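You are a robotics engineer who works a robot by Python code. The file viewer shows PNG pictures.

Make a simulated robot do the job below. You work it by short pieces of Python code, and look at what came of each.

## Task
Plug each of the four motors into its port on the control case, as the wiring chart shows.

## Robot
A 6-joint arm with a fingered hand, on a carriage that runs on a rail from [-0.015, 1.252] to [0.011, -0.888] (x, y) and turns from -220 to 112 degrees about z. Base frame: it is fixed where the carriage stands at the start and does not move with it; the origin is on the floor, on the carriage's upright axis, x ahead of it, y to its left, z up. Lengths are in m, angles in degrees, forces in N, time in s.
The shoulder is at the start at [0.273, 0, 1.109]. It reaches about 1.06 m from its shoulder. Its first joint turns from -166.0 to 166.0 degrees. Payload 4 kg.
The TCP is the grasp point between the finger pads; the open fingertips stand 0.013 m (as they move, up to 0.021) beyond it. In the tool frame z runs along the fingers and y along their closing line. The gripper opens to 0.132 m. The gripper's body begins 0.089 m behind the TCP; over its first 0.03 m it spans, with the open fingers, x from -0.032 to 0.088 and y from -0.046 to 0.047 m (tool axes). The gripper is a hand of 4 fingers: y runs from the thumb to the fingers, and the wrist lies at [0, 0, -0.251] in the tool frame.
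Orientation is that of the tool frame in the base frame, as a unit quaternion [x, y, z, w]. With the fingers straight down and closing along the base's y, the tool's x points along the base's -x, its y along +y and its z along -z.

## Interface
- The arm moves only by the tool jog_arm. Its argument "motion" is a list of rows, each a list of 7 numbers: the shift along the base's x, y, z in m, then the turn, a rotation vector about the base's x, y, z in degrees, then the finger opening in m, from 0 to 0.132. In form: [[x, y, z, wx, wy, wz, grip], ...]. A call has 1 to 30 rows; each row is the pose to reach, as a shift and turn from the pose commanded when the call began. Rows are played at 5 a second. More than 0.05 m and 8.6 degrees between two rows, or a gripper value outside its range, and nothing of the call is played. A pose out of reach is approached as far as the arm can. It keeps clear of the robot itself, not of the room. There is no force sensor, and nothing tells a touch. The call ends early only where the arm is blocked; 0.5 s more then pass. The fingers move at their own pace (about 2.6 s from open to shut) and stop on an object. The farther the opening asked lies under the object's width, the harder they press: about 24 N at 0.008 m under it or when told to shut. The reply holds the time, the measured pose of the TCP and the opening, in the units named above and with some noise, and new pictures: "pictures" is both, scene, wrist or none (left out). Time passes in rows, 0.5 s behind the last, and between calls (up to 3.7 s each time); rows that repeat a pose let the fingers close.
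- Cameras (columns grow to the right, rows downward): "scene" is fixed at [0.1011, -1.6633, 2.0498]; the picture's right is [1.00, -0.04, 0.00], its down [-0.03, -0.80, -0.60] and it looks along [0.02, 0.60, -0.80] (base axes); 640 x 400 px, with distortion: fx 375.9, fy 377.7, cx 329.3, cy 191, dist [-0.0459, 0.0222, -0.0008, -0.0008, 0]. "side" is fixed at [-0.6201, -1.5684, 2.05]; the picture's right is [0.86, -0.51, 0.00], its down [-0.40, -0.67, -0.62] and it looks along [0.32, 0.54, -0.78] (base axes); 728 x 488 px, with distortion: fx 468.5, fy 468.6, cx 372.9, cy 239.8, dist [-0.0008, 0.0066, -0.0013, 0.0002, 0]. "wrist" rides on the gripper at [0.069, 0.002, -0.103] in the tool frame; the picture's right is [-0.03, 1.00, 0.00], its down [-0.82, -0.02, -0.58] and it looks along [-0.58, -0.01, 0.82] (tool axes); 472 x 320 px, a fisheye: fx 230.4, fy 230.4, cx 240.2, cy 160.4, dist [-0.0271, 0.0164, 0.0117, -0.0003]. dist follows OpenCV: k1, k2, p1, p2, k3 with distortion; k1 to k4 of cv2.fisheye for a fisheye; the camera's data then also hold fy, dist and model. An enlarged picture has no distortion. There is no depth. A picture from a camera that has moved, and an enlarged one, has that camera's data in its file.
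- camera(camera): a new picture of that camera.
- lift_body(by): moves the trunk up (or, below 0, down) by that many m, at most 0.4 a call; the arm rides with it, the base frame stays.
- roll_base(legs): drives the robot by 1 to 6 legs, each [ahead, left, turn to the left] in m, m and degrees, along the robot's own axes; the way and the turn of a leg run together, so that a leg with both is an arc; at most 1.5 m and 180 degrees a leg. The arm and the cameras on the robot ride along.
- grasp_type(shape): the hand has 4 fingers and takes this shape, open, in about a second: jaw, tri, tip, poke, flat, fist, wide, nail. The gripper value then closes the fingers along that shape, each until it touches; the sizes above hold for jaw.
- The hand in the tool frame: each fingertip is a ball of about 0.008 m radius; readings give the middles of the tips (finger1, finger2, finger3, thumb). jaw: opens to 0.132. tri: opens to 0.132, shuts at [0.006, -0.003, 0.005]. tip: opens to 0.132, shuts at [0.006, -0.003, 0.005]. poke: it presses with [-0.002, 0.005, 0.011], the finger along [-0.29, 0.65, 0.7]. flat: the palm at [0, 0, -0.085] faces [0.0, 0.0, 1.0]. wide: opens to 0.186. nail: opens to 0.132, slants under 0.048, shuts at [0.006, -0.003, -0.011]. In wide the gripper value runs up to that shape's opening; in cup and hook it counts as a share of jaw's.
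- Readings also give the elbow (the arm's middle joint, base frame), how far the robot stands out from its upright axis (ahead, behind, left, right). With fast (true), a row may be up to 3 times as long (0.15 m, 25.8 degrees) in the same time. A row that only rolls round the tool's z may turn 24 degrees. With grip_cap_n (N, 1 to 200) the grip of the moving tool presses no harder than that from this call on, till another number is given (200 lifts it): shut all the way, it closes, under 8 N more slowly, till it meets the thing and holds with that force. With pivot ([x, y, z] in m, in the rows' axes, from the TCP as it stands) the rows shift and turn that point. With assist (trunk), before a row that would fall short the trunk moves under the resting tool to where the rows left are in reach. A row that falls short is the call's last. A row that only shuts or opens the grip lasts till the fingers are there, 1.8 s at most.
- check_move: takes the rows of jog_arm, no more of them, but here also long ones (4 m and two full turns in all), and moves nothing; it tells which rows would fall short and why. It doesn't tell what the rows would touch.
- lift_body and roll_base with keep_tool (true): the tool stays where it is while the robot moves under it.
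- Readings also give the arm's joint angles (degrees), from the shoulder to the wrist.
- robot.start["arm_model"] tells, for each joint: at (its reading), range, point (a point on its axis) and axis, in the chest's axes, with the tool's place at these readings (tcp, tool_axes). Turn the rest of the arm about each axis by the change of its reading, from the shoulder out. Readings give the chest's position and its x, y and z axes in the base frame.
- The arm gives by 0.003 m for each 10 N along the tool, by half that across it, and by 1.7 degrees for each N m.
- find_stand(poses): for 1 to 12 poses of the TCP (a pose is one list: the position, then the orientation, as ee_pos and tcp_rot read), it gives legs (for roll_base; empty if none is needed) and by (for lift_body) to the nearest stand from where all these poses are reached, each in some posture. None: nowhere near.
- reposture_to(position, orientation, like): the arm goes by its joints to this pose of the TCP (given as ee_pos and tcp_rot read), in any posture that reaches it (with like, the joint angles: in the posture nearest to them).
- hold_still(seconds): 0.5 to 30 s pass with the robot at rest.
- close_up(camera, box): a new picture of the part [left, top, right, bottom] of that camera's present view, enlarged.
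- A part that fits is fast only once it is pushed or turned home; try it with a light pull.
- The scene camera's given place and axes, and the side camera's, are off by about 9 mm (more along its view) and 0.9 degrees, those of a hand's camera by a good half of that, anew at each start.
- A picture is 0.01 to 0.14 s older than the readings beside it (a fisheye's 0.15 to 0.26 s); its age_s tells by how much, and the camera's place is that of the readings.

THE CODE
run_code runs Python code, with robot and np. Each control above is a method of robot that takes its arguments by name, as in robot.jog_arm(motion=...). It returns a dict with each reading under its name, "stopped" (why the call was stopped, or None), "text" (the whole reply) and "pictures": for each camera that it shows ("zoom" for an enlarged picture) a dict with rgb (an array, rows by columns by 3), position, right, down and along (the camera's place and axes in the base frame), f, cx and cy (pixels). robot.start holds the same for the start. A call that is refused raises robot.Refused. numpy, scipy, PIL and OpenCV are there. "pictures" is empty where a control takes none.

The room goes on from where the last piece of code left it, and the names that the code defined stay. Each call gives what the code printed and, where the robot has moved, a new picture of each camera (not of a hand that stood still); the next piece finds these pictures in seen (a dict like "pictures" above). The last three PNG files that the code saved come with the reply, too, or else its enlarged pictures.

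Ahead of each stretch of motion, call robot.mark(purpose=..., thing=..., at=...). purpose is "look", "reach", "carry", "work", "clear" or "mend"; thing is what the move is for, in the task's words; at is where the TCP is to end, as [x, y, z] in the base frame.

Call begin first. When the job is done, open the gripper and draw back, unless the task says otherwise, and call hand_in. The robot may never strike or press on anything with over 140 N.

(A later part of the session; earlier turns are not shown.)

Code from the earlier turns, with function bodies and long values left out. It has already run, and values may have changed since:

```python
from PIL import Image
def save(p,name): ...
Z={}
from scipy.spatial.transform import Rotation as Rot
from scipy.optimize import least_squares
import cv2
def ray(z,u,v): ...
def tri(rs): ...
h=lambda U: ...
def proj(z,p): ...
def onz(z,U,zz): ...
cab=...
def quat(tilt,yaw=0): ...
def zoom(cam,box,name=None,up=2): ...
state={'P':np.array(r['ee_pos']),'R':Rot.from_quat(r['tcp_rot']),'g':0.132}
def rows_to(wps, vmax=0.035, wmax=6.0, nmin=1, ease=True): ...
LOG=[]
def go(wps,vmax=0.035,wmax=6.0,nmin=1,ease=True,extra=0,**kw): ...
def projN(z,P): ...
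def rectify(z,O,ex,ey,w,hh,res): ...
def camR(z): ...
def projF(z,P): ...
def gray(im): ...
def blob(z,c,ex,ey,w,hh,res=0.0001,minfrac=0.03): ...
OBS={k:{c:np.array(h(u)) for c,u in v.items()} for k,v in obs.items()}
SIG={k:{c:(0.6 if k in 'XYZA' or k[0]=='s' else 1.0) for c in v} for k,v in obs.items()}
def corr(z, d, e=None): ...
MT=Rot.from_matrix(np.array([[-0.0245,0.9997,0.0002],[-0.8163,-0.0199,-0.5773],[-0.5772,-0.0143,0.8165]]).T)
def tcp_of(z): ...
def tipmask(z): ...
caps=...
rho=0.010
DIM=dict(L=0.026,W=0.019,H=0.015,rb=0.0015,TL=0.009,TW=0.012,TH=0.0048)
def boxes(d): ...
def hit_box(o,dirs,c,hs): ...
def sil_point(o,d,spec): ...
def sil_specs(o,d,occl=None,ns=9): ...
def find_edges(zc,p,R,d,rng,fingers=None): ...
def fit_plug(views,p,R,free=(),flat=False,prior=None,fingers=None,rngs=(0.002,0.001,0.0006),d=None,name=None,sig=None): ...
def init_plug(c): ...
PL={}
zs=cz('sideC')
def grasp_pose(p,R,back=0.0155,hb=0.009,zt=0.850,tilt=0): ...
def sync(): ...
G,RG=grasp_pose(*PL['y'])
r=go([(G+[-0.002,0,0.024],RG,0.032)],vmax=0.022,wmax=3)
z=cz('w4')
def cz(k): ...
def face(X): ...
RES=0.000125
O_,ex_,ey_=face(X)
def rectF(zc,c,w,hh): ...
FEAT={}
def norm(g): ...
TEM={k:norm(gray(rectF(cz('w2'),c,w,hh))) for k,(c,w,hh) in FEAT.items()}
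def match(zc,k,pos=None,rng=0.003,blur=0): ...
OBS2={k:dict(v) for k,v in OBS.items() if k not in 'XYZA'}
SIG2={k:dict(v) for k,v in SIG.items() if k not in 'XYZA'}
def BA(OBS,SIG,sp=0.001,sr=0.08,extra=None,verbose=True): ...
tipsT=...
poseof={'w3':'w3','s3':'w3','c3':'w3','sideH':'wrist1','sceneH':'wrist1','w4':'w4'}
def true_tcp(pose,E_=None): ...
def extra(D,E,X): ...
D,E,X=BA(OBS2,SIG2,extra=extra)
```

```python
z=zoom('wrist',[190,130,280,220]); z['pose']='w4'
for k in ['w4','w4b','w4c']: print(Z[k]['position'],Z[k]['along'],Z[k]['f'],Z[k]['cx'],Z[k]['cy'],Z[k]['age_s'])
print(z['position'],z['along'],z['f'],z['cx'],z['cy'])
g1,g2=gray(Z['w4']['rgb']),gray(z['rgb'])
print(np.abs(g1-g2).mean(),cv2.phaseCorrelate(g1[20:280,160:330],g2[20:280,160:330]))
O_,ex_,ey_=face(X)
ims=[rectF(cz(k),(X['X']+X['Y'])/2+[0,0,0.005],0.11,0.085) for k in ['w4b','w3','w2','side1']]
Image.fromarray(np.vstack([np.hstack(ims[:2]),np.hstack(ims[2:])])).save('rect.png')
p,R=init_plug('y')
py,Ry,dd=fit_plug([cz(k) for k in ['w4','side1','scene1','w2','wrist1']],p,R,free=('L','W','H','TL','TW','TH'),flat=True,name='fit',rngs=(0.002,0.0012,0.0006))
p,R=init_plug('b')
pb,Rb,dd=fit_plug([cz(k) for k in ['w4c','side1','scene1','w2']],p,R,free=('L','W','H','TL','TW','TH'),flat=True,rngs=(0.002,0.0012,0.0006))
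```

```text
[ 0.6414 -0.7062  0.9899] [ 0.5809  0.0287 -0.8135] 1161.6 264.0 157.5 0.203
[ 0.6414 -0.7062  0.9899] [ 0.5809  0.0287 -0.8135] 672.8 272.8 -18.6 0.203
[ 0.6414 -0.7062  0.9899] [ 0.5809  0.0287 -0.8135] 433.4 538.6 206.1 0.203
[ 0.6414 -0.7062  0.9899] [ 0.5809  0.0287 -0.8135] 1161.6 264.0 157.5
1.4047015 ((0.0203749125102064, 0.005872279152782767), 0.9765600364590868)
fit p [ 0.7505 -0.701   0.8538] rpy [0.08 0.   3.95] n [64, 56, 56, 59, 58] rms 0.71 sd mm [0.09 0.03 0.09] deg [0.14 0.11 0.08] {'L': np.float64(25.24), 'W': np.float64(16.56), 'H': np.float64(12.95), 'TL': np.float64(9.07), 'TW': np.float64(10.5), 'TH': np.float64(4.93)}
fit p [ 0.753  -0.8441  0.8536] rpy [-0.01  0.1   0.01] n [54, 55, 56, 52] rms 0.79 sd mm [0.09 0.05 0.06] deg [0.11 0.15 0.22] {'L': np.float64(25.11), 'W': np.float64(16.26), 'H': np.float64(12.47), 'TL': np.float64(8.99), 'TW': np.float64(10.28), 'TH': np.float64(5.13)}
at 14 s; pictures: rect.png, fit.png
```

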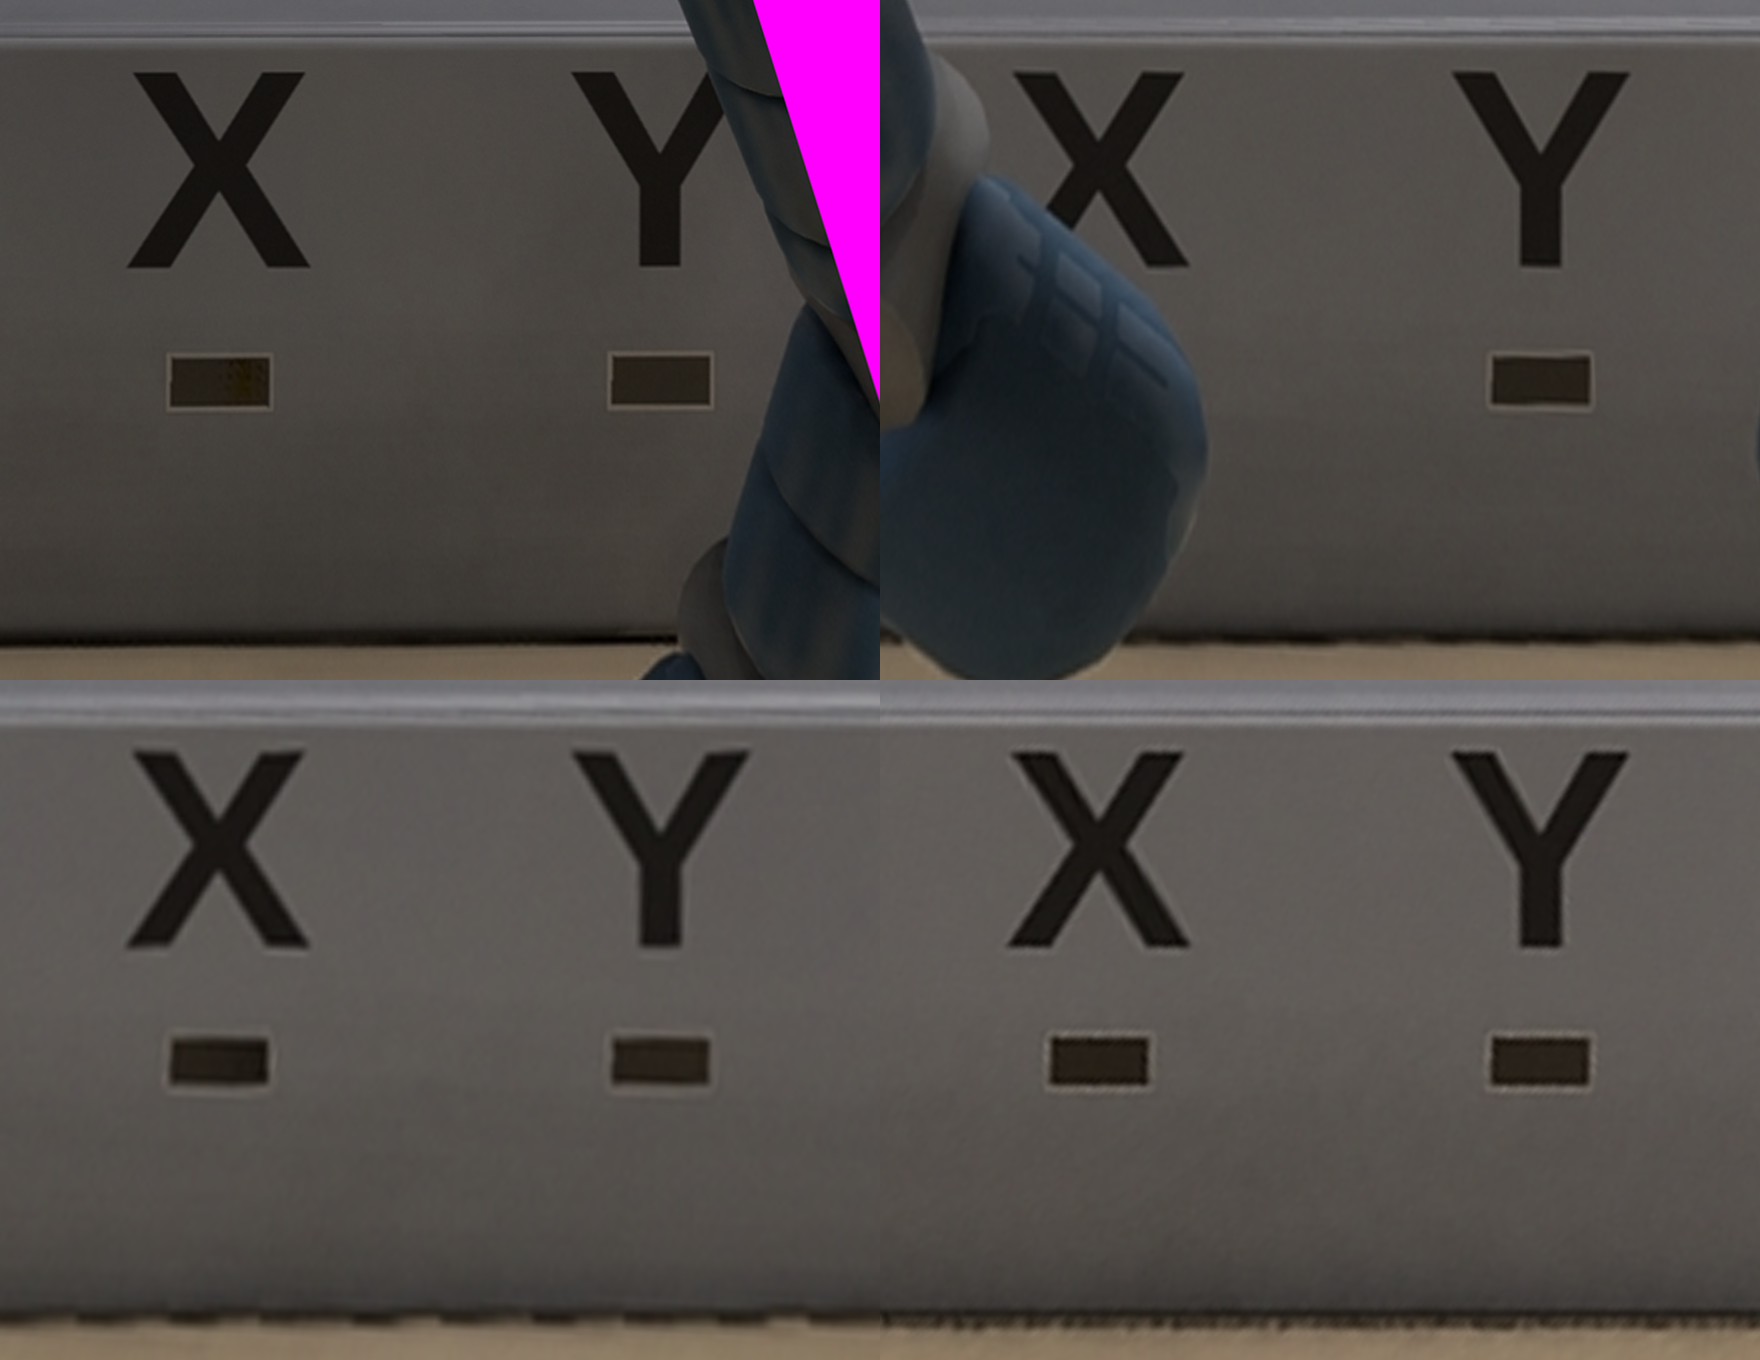

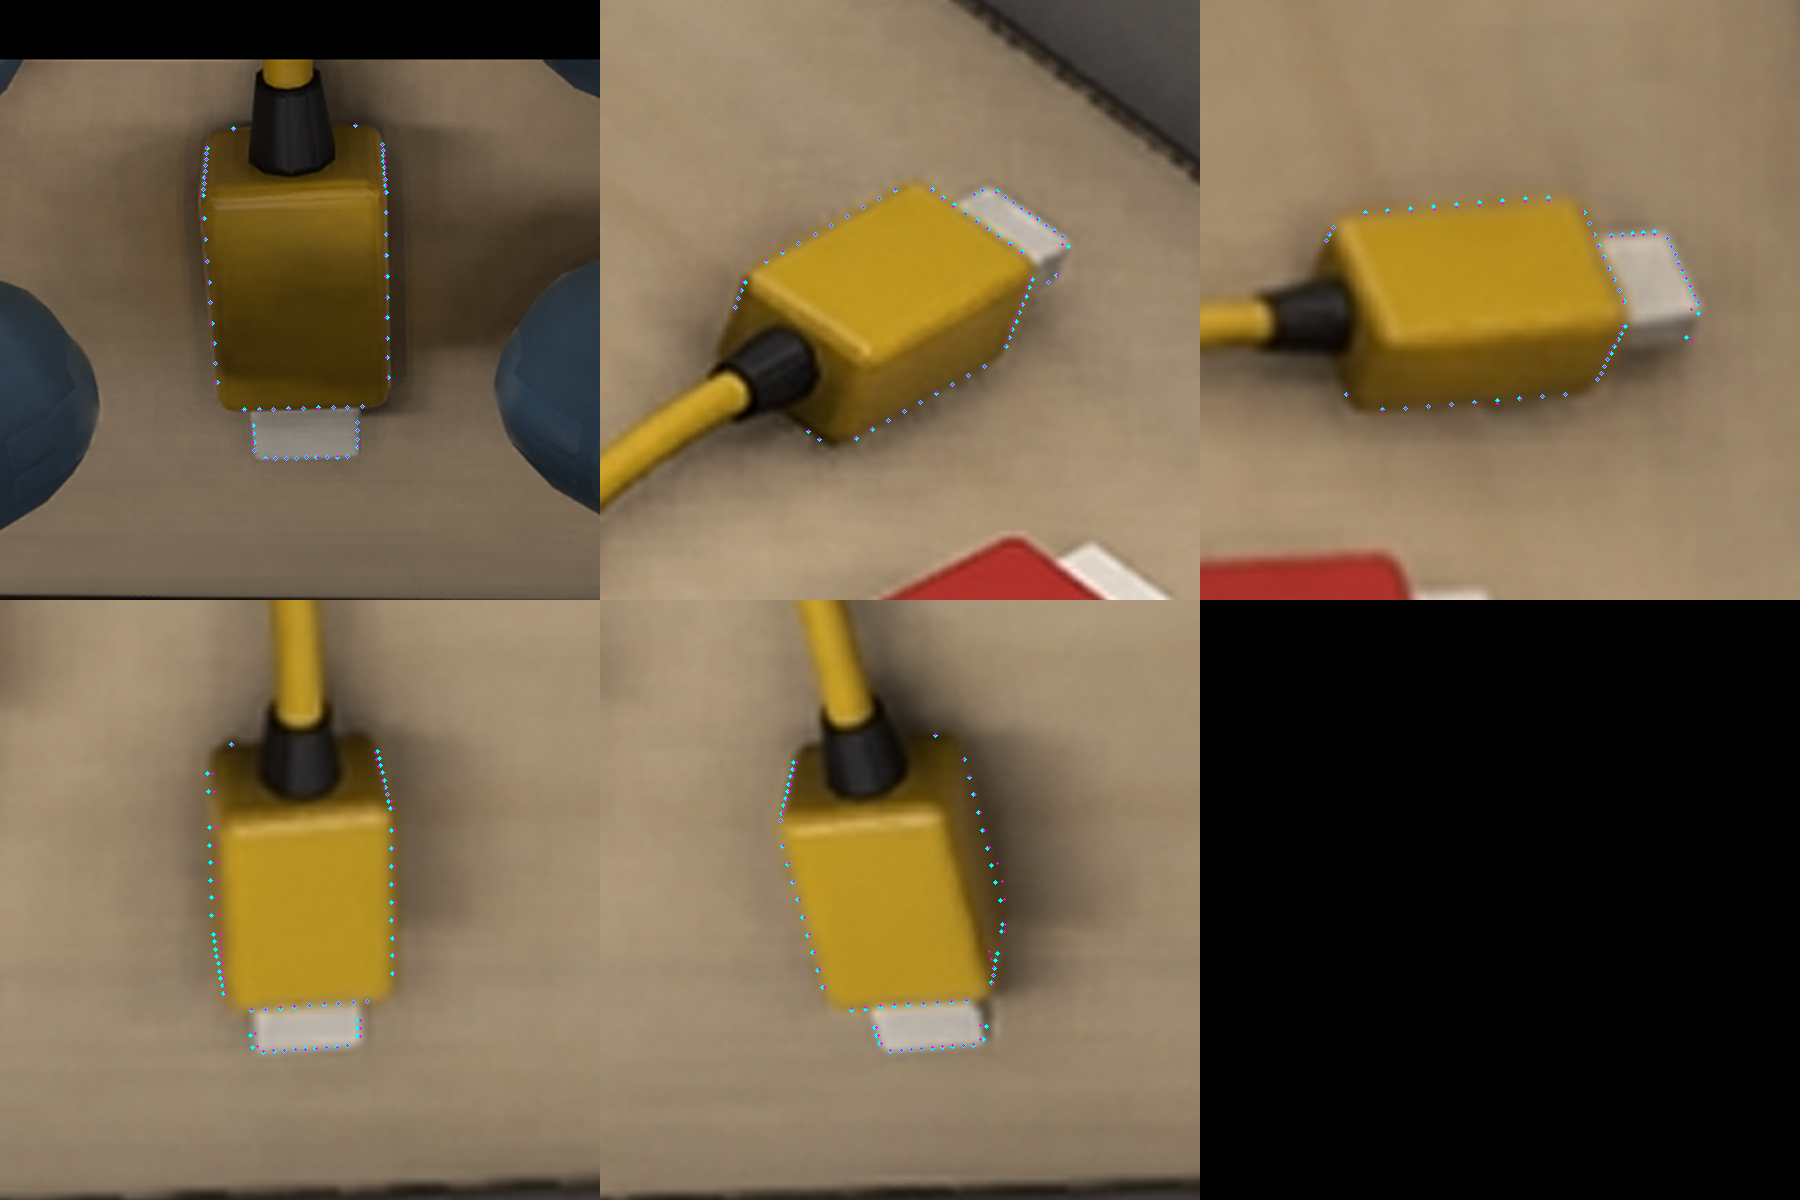

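```python
import inspect
DIM.update(L=0.0252,W=0.0165,H=0.0129,TL=0.00905,TW=0.01045,TH=0.005)
# shift the map so that the settled poses agree with their readings
sh=-(E['w2'][:3]+E['w3'][:3]+E['wrist1'][:3])/3; print(sh)
def shift_map(sh):
    for k in X: X[k]=X[k]+sh
    for k in E: E[k]=E[k]+np.r_[sh,0,0,0]
    for c,k in (('side','side1'),('scene','scene1')): D[c]=D[c]+np.r_[camR(Z[k]).inv().apply(sh),0,0,0]
shift_map(sh)
O_,ex_,ey_=face(X)
for c in 'rygb':
    p,R=init_plug(c)
    v=['w2','side1','scene1','wrist1']+{'r':['w3b'],'y':['w4'],'b':['w4c'],'g':[]}[c]
    PL[c]=fit_plug([cz(k) for k in v],p,R,flat=True,rngs=(0.0015,0.0008))[:2]
ZT=np.mean([PL[c][0][2] for c in PL])-DIM['H']/2; print('table',ZT,'port',X['X'])
def rows_to(wps,vmax=0.035,wmax=6.0,nmin=1,ease=True):
    from scipy.spatial.transform import Slerp
    from scipy.interpolate import PchipInterpolator
    Ps=[state['P']]+[np.array(w[0],float) for w in wps]
    Rs=[state['R']]+[w[1] for w in wps]
    gs=[state['g']]+[w[2] for w in wps]
    L=[0]
    for i in range(1,len(Ps)):
        L.append(L[-1]+max(np.linalg.norm(Ps[i]-Ps[i-1])/vmax,np.degrees((Rs[i]*Rs[i-1].inv()).magnitude())/wmax,1e-3))
    L=np.array(L); n=max(nmin,int(np.ceil(L[-1]*(1.5 if ease else 1))))
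    t=np.arange(1,n+1)/n
    s=np.minimum((3*t**2-2*t**3 if ease else t)*L[-1],L[-1])
    Pi=PchipInterpolator(L,np.array(Ps))(s); Ri=Slerp(L,Rot.concatenate(Rs))(s); gi=np.interp(s,L,gs)
    rows=[list(map(float,np.r_[Pi[i]-state['P'],np.degrees((Ri[i]*state['R'].inv()).as_rotvec()),gi[i]])) for i in range(n)]
    return rows,(Ps[-1],Rs[-1],gs[-1])
def locate(name,box=[150,185,320,285],verbose=True,more=()):
    # place of the hand camera from the case's front face
    z=zoom('wrist',box); z['pose']=name; Z[name]=z; z['r']=state['r']; E[name]=np.zeros(6)
    zs=[z]
    for b in more:
        z2=zoom('wrist',b); z2['pose']=name; zs.append(z2)
    for it,rng in enumerate((0.005,0.0015)):
        ms=[]
        for zz in zs:
            for k in FEAT:
                if k in USED: continue
                m=match(cz(zz),k,pos=X[k],rng=rng,blur=2)
                if m and m[1]>0.965: ms.append((zz,k,m[0]))
        def f(e):
            res=[(proj(corr(zz,D['wrist'],e),X[k])-u)/(0.00012*zz['f']/0.16) for zz,k,u in ms]
            return np.concatenate(res+[e[:3]/0.0015,e[3:]/np.radians(0.1)])
        s=least_squares(f,E[name],x_scale=1e-3,loss='soft_l1'); E[name]=s.x
    sd=np.sqrt(np.diag(np.linalg.inv(s.jac.T@s.jac)))
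    P,R=true_tcp(name)
    if verbose: print(name,'feats',[m[1] for m in ms],'rms',np.sqrt((s.fun**2).mean()).round(2),'E',(s.x[:3]*1e3).round(2),np.degrees(s.x[3:]).round(2),'sd',(sd[:3]*1e3).round(2),'\n  tcp',P.round(4),'minus commanded',((P-state['P'])*1e3).round(2),np.degrees((R*state['R'].inv()).as_rotvec()).round(2))
    return P,R
USED=set()
state['P']=np.array([0.7112,-0.7039,0.8868])
G,RG=grasp_pose(*PL['y'],hb=0.0098,zt=ZT); print(G)
r=go([(G,RG,0.032)],vmax=0.008,extra=1)
P,R=locate('w5')
z=zoom('wrist',[180,100,300,220],'w5a'); z['pose']='w5'
zoom('scene',[455,150,505,195],'c5')
```

```text
[-0.00032305 -0.00019986  0.00059654]
fit p [ 0.7193 -0.7456  0.8545] rpy [-0.23  0.01  1.56] n [61, 55, 56, 58, 63] rms 1.09 sd mm [0.06 0.03 0.08] deg [0.28 0.11 0.11] {}
fit p [ 0.7501 -0.7013  0.8544] rpy [0.09 0.01 3.96] n [59, 55, 56, 58, 64] rms 0.73 sd mm [0.06 0.03 0.07] deg [0.14 0.1  0.08] {}
fit p [ 0.7292 -0.7877  0.8543] rpy [ 0.   -0.01 -5.76] n [61, 57, 56, 57] rms 0.48 sd mm [0.07 0.05 0.07] deg [0.11 0.11 0.21] {}
fit p [ 0.7526 -0.8443  0.8542] rpy [ 0.01  0.04 -0.17] n [51, 56, 56, 55, 53] rms 0.92 sd mm [0.06 0.05 0.06] deg [0.11 0.11 0.2 ] {}
table 0.8479047998193426 port [ 0.7867227  -0.68944401  0.88180688]
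[ 0.71670135 -0.70356449  0.8622048 ]
rows 6 stopped None t 15.4 pos [0.7156, -0.7059, 0.8648] err mm [-1.1 -2.3  2.6] roterr [-0.12  0.23 -0.06] grip 0.0321
 tips [[0.0184, 0.0244, 0.0049], [-0.0176, 0.0243, 0.0047], [-0.018, -0.0243, 0.005], [0.0186, -0.0246, 0.0048]] chest [0.2787, -0.4853, 1.1085]
w5 feats ['Xbl', 'Xbr', 'Ybl'] rms 0.63 E [ 0.5   0.93 -0.61] [-0.08  0.    0.05] sd [0.39 0.36 0.31] 
  tcp [ 0.7175 -0.7041  0.8652] minus commanded [ 0.78 -0.55  2.98] [-0.11  0.16 -0.09]
at 15 s; pictures: scene, wrist, side, w5a.png, c5.png
```

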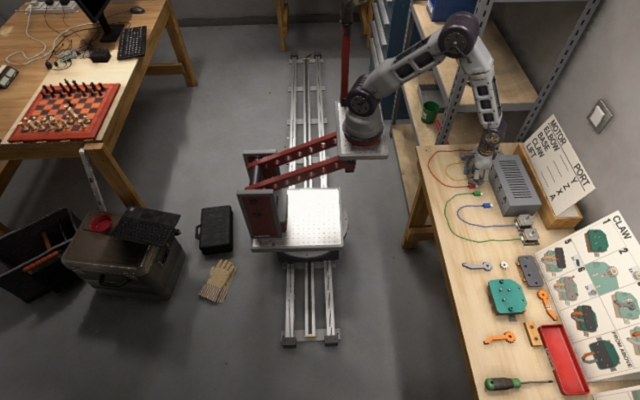

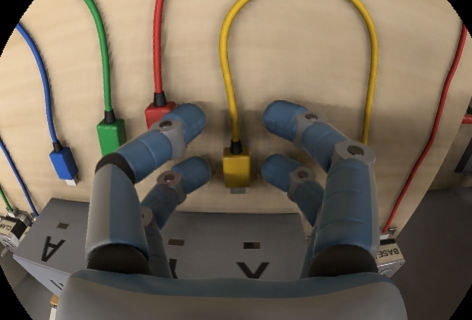

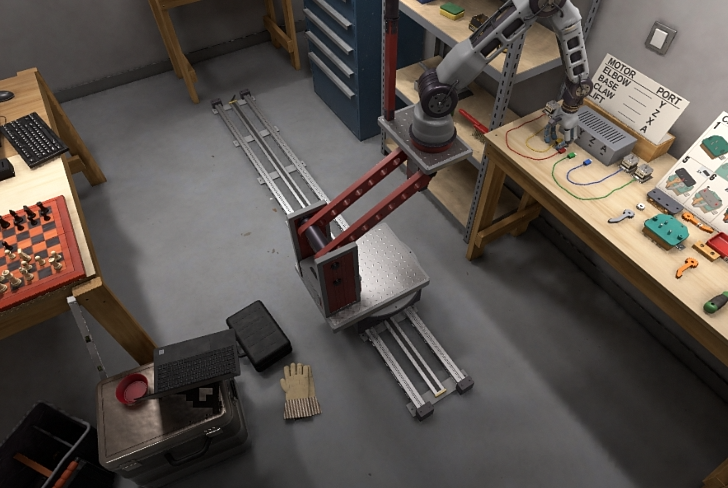

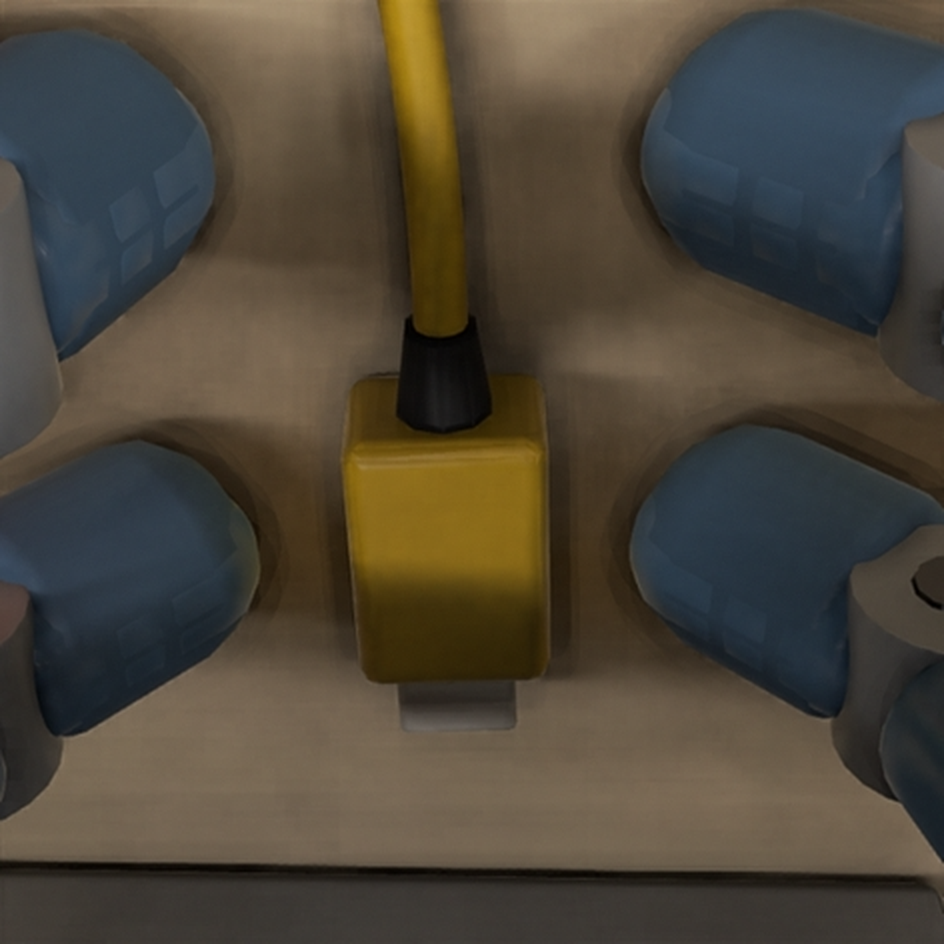

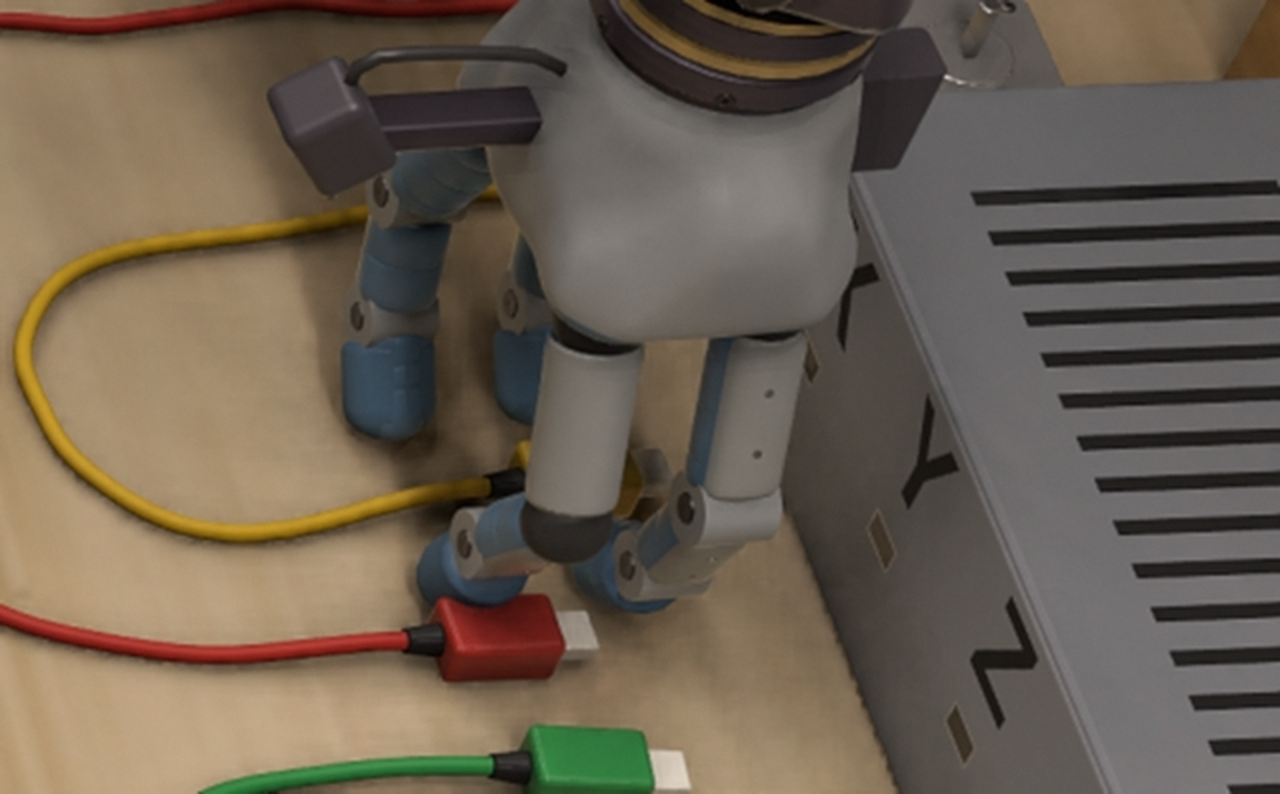

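```python
zoom('side',[540,130,600,170],'s5')
print(PL['r'][0])
Pt,Rt=true_tcp('w5'); T=Pt+Rt.apply(np.array(state['r']['fingertips'])); print(T.round(4), 'h',(T[:,2]-ZT).round(4))
pr,Rr,_=fit_plug([cz('c5'),cz('s5')],*PL['r'],fingers=T,rngs=(0.003,0.0015,0.0008),name='fit')
py,Ry,_=fit_plug([cz('w5a')],*PL['y'],flat=True,rngs=(0.002,0.001,0.0005)); print(PL['y'][0])
```

```text
[ 0.71926736 -0.74558296  0.85454117]
[[ 0.6975 -0.681   0.8603]
 [ 0.7334 -0.6787  0.8604]
 [ 0.7371 -0.7272  0.8602]
 [ 0.7006 -0.7299  0.8605]] h [0.0124 0.0125 0.0123 0.0126]
fit p [ 0.7197 -0.7478  0.854 ] rpy [-1.47 -0.57 -0.58] n [55, 48] rms 0.68 sd mm [0.12 0.1  0.13] deg [0.75 0.34 0.29] {}
fit p [ 0.7504 -0.701   0.854 ] rpy [-0.02 -0.06  4.43] n [55] rms 1.69 sd mm [0.28 0.06 0.32] deg [0.11 0.13 0.17] {}
[ 0.75012157 -0.70125381  0.85439784]
at 15 s; pictures: s5.png, fit.png
```

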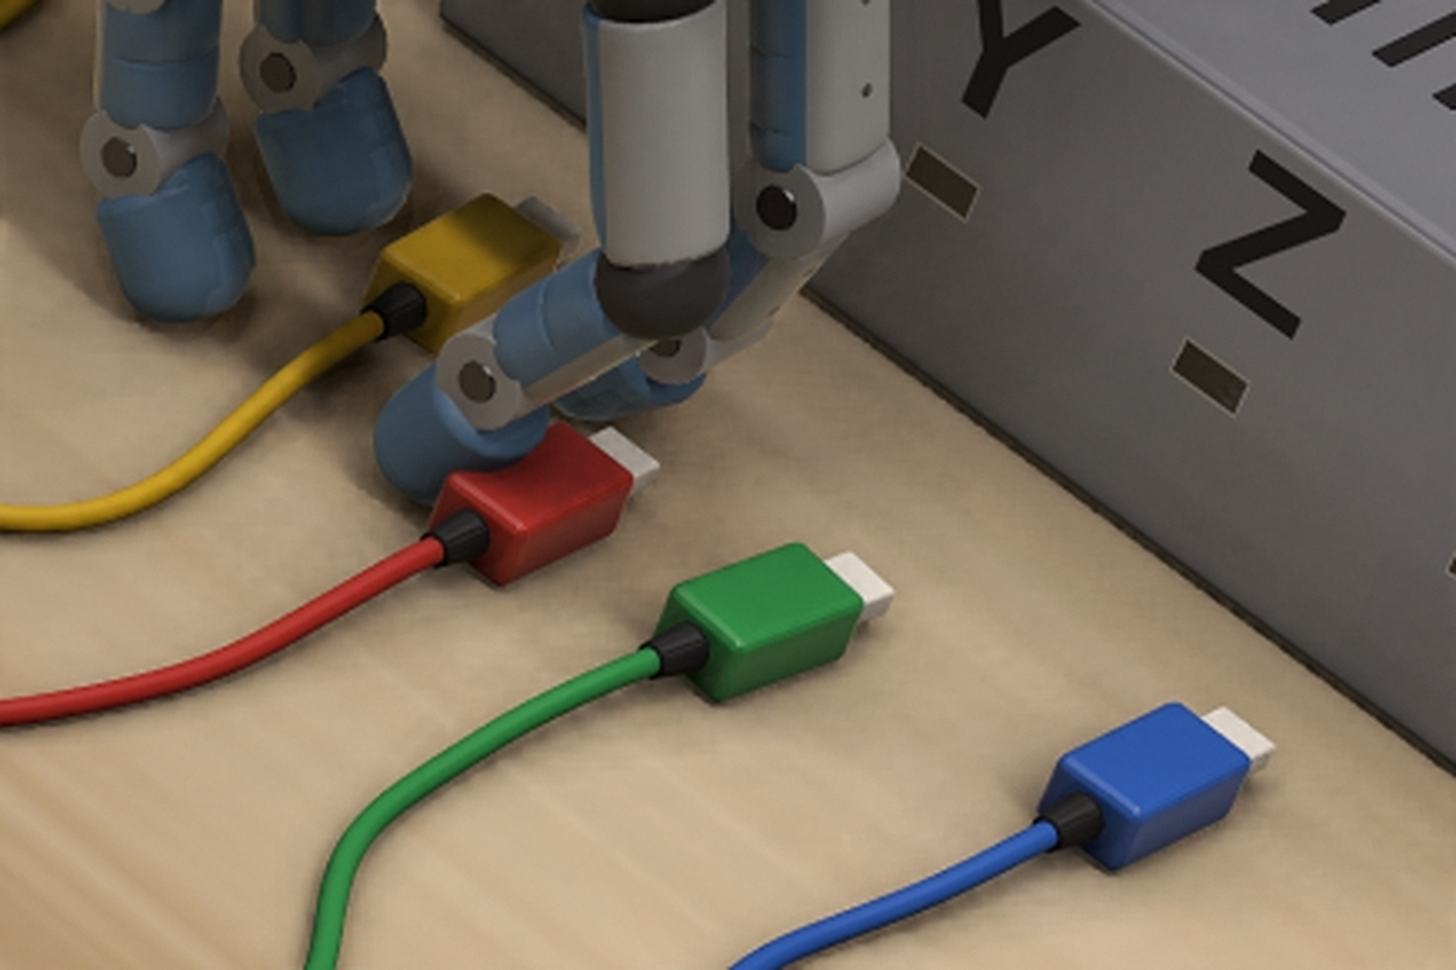

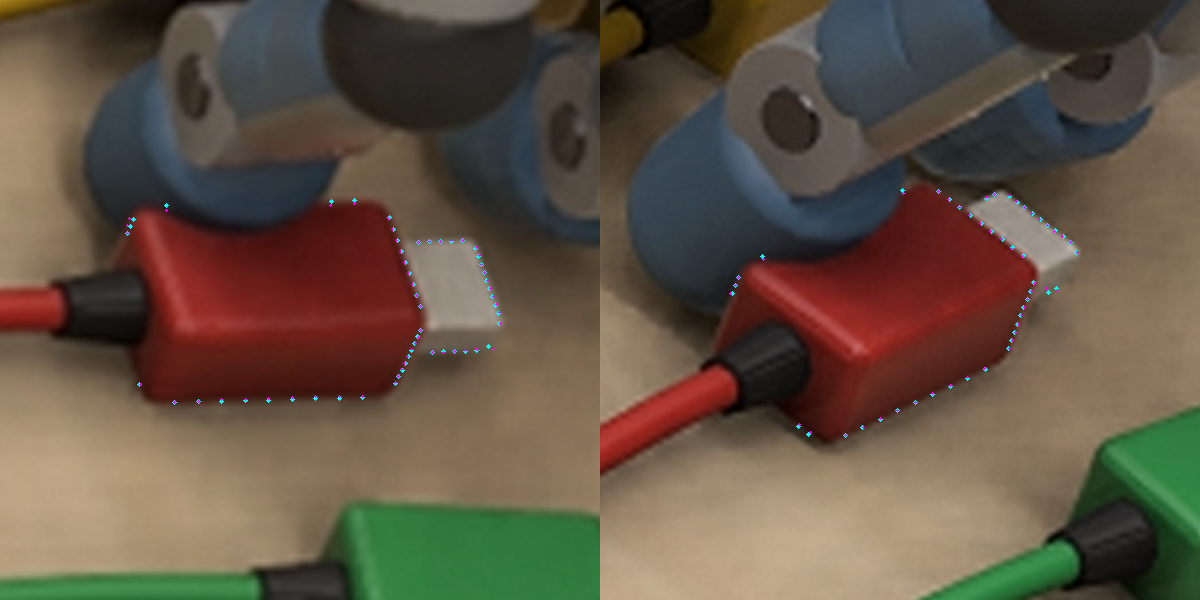

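```python
r=go([(state['P'],state['R'],0.021)],nmin=2,extra=1)
P,R=locate('w6')
z=zoom('wrist',[180,100,300,220],'w6a'); z['pose']='w6'
py,Ry,_=fit_plug([cz('w6a')],*PL['y'],flat=True,rngs=(0.002,0.001,0.0005)); print(PL['y'][0])
T=P+R.apply(np.array(state['r']['fingertips'])); print(T.round(4), 'h',(T[:,2]-ZT).round(4))
```

```text
rows 3 stopped None t 16.9 pos [0.7158, -0.7057, 0.8652] err mm [-0.9 -2.1  3. ] roterr [0.11 0.   0.06] grip 0.0199
 tips [[0.0179, 0.0178, 0.0054], [-0.0178, 0.0177, 0.005], [-0.0182, -0.0177, 0.0055], [0.0173, -0.0186, 0.0044]] chest [0.2787, -0.4853, 1.1085]
w6 feats ['Xbl', 'Xbr'] rms 0.32 E [0.63 0.93 0.42] [-0.   -0.01  0.01] sd [1.16 0.31 0.67] 
  tcp [ 0.7173 -0.704   0.8657] minus commanded [ 0.56 -0.43  3.48] [-0.01  0.03 -0.14]
fit p [ 0.7493 -0.7014  0.8547] rpy [ 0.05 -0.03  4.48] n [56] rms 1.68 sd mm [0.27 0.05 0.31] deg [0.13 0.12 0.15] {}
[ 0.75012157 -0.70125381  0.85439784]
[[ 0.6982 -0.6874  0.8603]
 [ 0.7338 -0.6851  0.8607]
 [ 0.7366 -0.7204  0.8602]
 [ 0.7012 -0.7237  0.8613]] h [0.0124 0.0128 0.0123 0.0134]
at 17 s; pictures: scene, wrist, side, w6a.png
```

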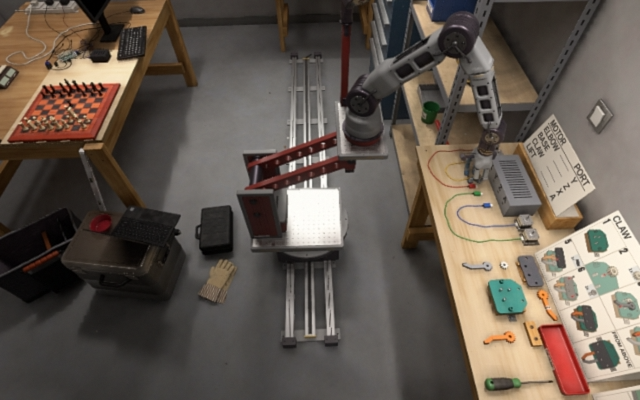

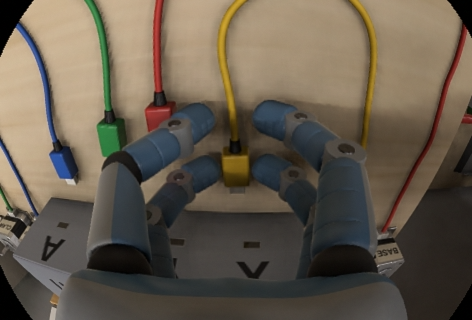

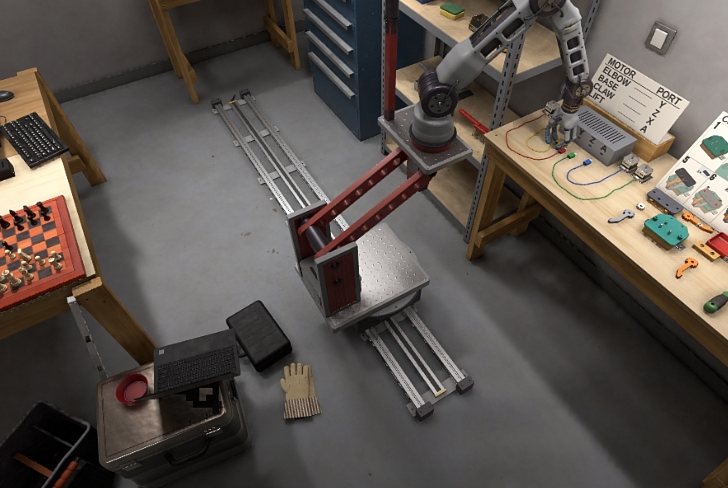

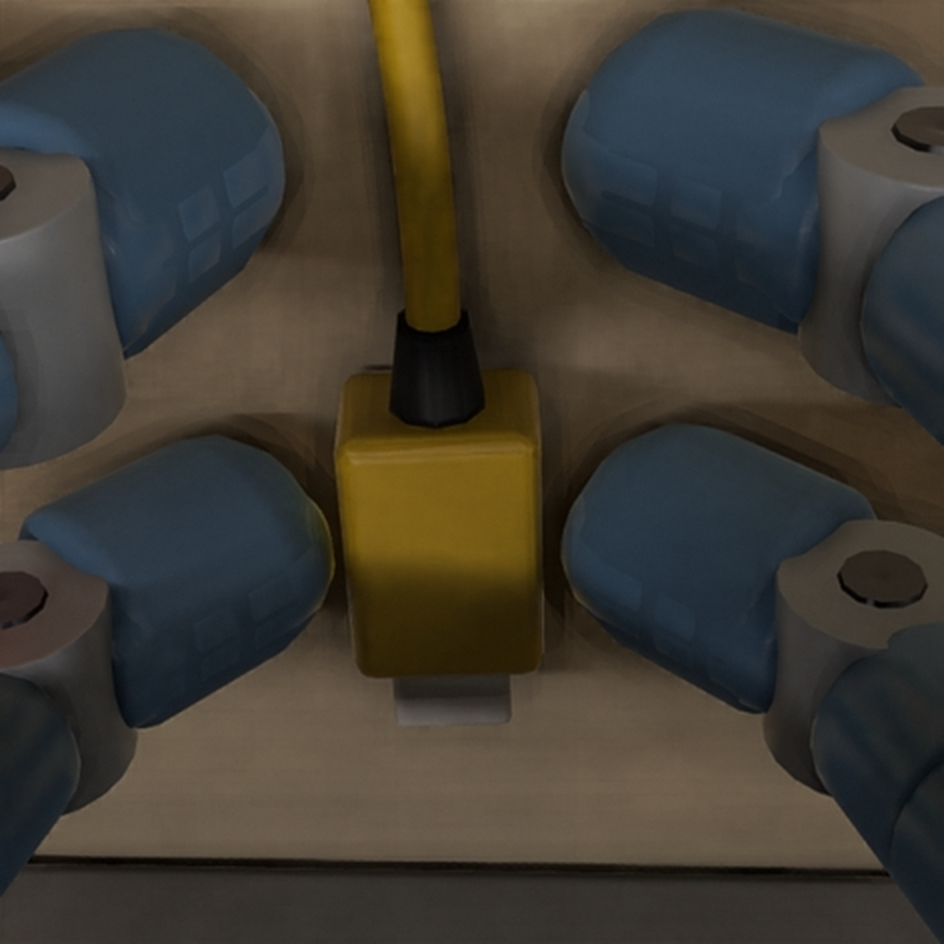

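```python
print(Z['w6a']['f'])
state['P']=np.array([0.7174,-0.7040,0.8654])
r=go([(state['P']+[-0.0005,0.0002,-0.0038],state['R'],0.021)],nmin=2,extra=1)
P,R=locate('w7')
z=zoom('wrist',[180,100,300,220],'w7a'); z['pose']='w7'
py,Ry,_=fit_plug([cz('w7a')],*PL['y'],flat=True,rngs=(0.002,0.001,0.0005)); print(PL['y'][0])
T=P+R.apply(np.array(state['r']['fingertips'])); print(T.round(4), 'h',(T[:,2]-ZT).round(4))
zoom('side',[540,130,600,170],'s7')
```

```text
861.3
rows 3 stopped None t 17.7 pos [0.716, -0.706, 0.8649] err mm [-0.9 -2.2  3.3] roterr [-0.    0.11 -0.06] grip 0.0209
 tips [[0.0181, 0.0185, 0.0051], [-0.0178, 0.0177, 0.005], [-0.0182, -0.0177, 0.0055], [0.0191, -0.0185, 0.0053]] chest [0.2785, -0.4853, 1.1086]
w7 feats ['Xbl', 'Xbr'] rms 0.31 E [0.61 0.99 0.09] [ 0.   -0.    0.01] sd [1.17 0.32 0.67] 
  tcp [ 0.7169 -0.7042  0.8658] minus commanded [ 0.04 -0.36  4.23] [ 0.07  0.14 -0.12]
fit p [ 0.7494 -0.7015  0.8545] rpy [ 0.07 -0.08  4.37] n [57] rms 1.54 sd mm [0.29 0.06 0.32] deg [0.14 0.14 0.17] {}
[ 0.75012157 -0.70125381  0.85439784]
[[ 0.6976 -0.6869  0.8608]
 [ 0.7335 -0.6853  0.8608]
 [ 0.7363 -0.7206  0.8603]
 [ 0.6991 -0.7239  0.8606]] h [0.0129 0.0129 0.0124 0.0126]
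at 18 s; pictures: scene, wrist, side, w7a.png, s7.png
```

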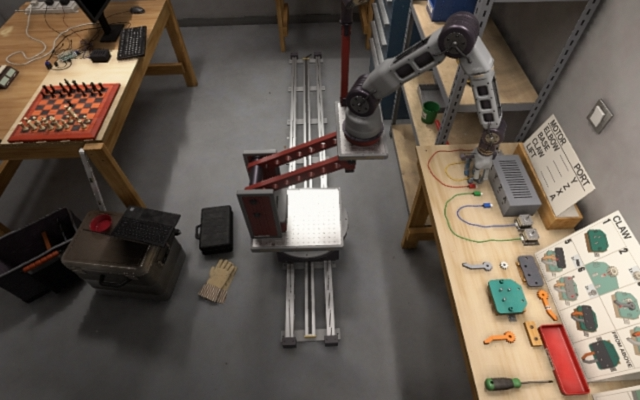

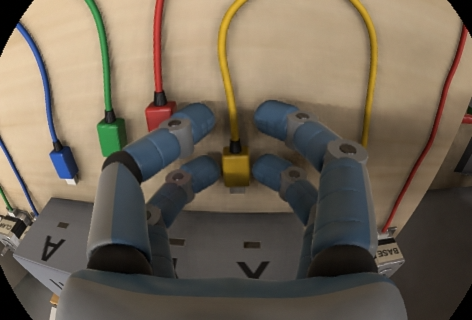

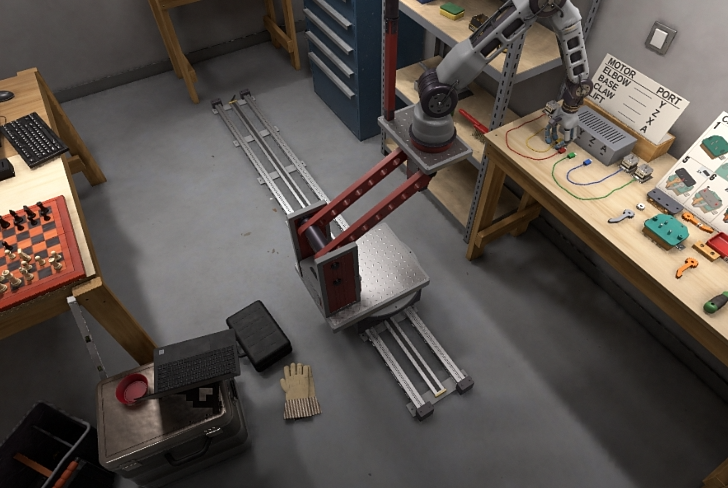

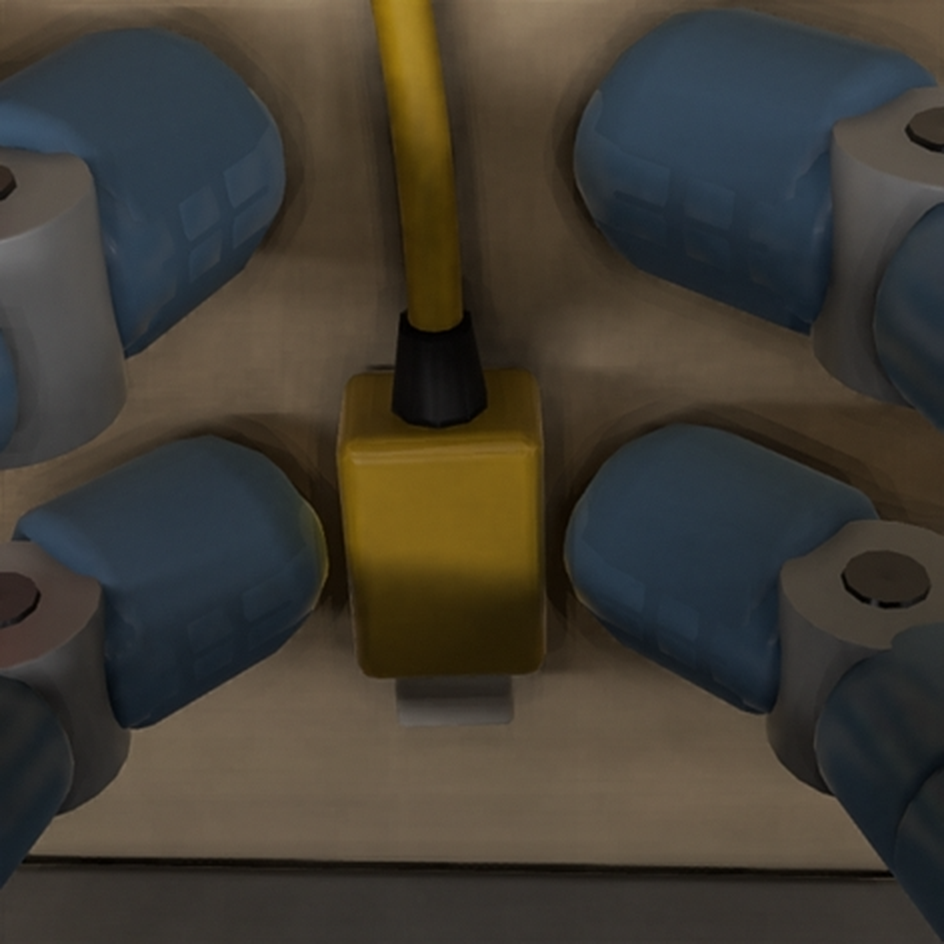

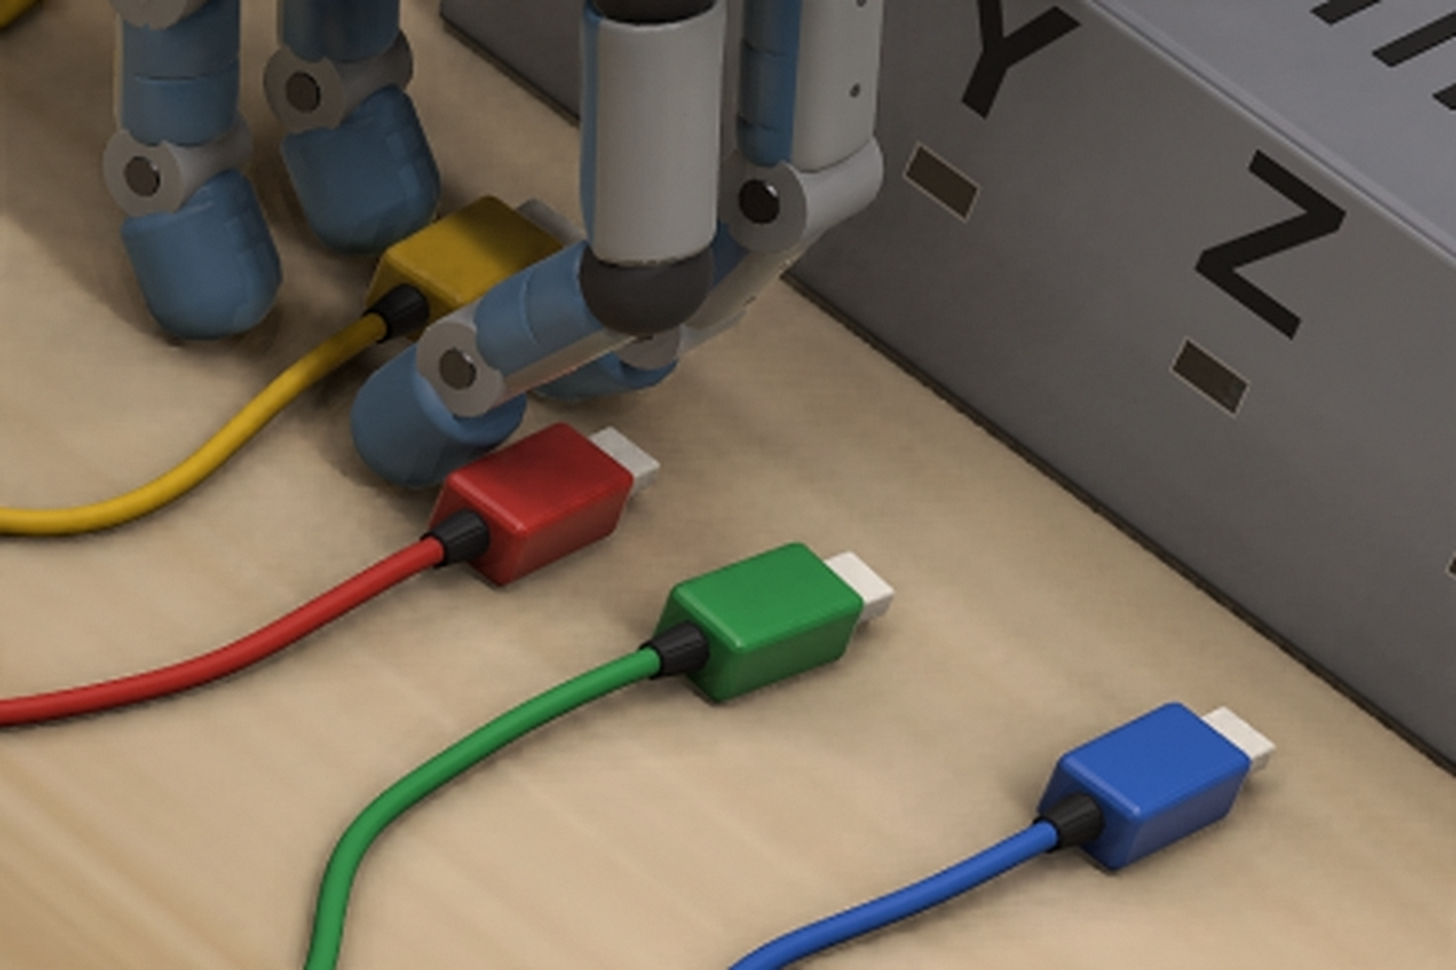

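```python
zc=cz('w7a')
for U in [(328,560),(566,552),(284,165),(575,158)]:
    q=onz(zc,h(U),ZT+0.008); print(PL['y'][1].inv().apply(q-PL['y'][0]).round(4))
r=go([(state['P']+[0,0,0.005],state['R'],0.021)],nmin=1)
P,R=locate('w8')
z=zoom('wrist',[180,100,300,220]); z['pose']='w8'; Z['w8a']=z
py,Ry,_=fit_plug([cz('w8a')],*PL['y'],flat=True,rngs=(0.002,0.001,0.0005)); print(PL['y'][0])
print(cv2.phaseCorrelate(gray(Z['w7a']['rgb'])[150:380,165:280],gray(z['rgb'])[150:380,165:280]))
```

```text
[-0.011  -0.0107  0.0015]
[-0.0112  0.0103  0.0015]
[-0.0489 -0.0112  0.0015]
[-0.0488  0.0108  0.0015]
rows 1 stopped None t 18.4 pos [0.7168, -0.7055, 0.8647] err mm [-0.1 -1.7 -1.9] roterr [-0.    0.11 -0.06] grip 0.0209
 tips [[0.018, 0.0173, 0.0044], [-0.0186, 0.0212, 0.0052], [-0.0177, -0.0213, 0.0062], [0.0188, -0.0194, 0.0067]] chest [0.2789, -0.4853, 1.1084]
w8 feats ['Xbl', 'Xbr'] rms 0.3 E [-0.01  0.92 -0.48] [-0.    0.01  0.01] sd [1.09 0.31 0.64] 
  tcp [ 0.7173 -0.7042  0.866 ] minus commanded [ 0.39 -0.38 -0.63] [ 0.1   0.04 -0.12]
fit p [ 0.7497 -0.7015  0.854 ] rpy [ 0.04 -0.04  4.28] n [54] rms 1.33 sd mm [0.26 0.06 0.3 ] deg [0.13 0.12 0.18] {}
[ 0.75012157 -0.70125381  0.85439784]
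((0.02752528791389608, -0.7972058490944676), 0.7350420600838131)
at 18 s; pictures: scene, wrist, side, 056_zoom.png, 057_zoom.png
```

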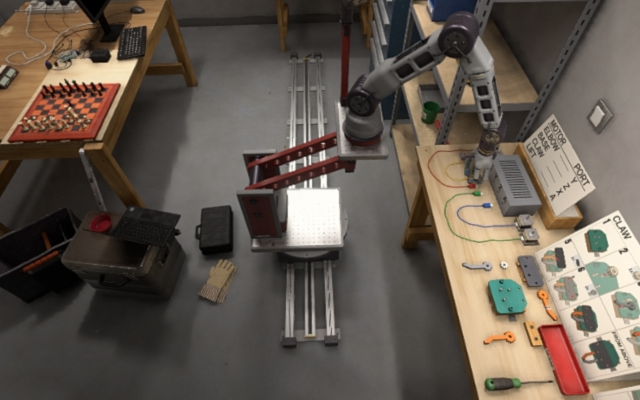

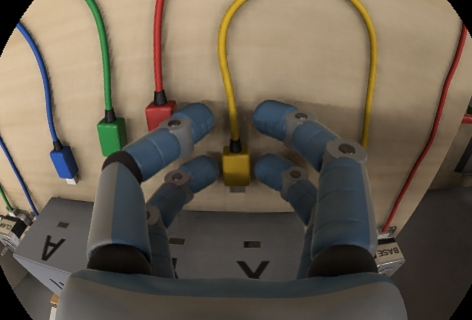

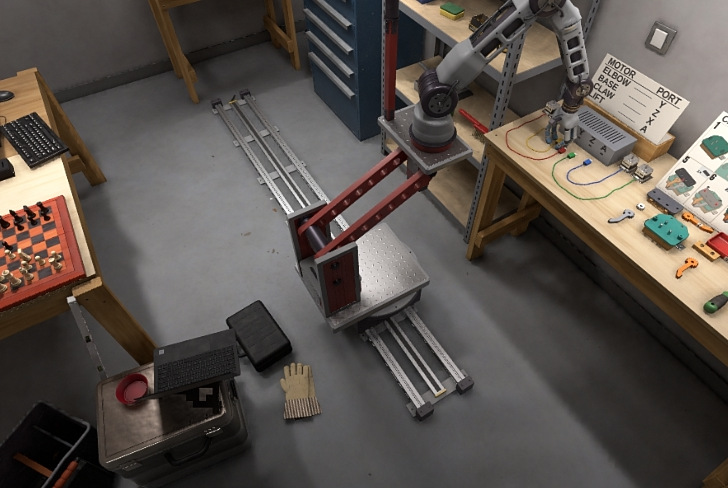

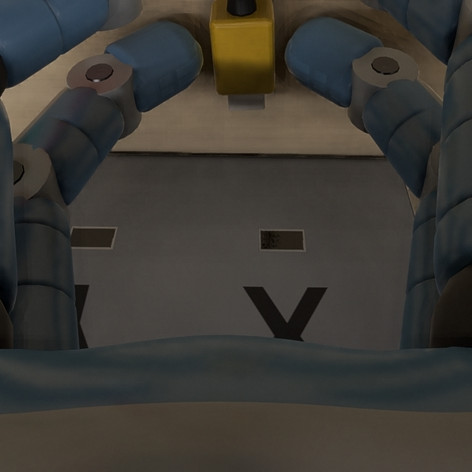

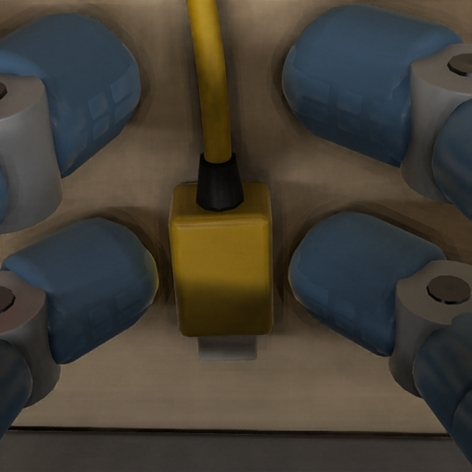

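```python
zoom('scene',[462,160,494,190],'c8')
zoom('side',[545,130,577,156],'s8')
z=zoom('wrist',[245,85,345,185],'w8b'); z['pose']='w8'
for k in ['c8','s8','w8b']: print(k,Z[k]['f'],Z[k]['cx'],Z[k]['cy'])
```

```text
c8 4954.0 -1655.5 409.3
s8 7265.3 -2550.0 1740.1
w8b 958.0 -20.2 357.5
at 18 s; pictures: c8.png, s8.png, w8b.png
```

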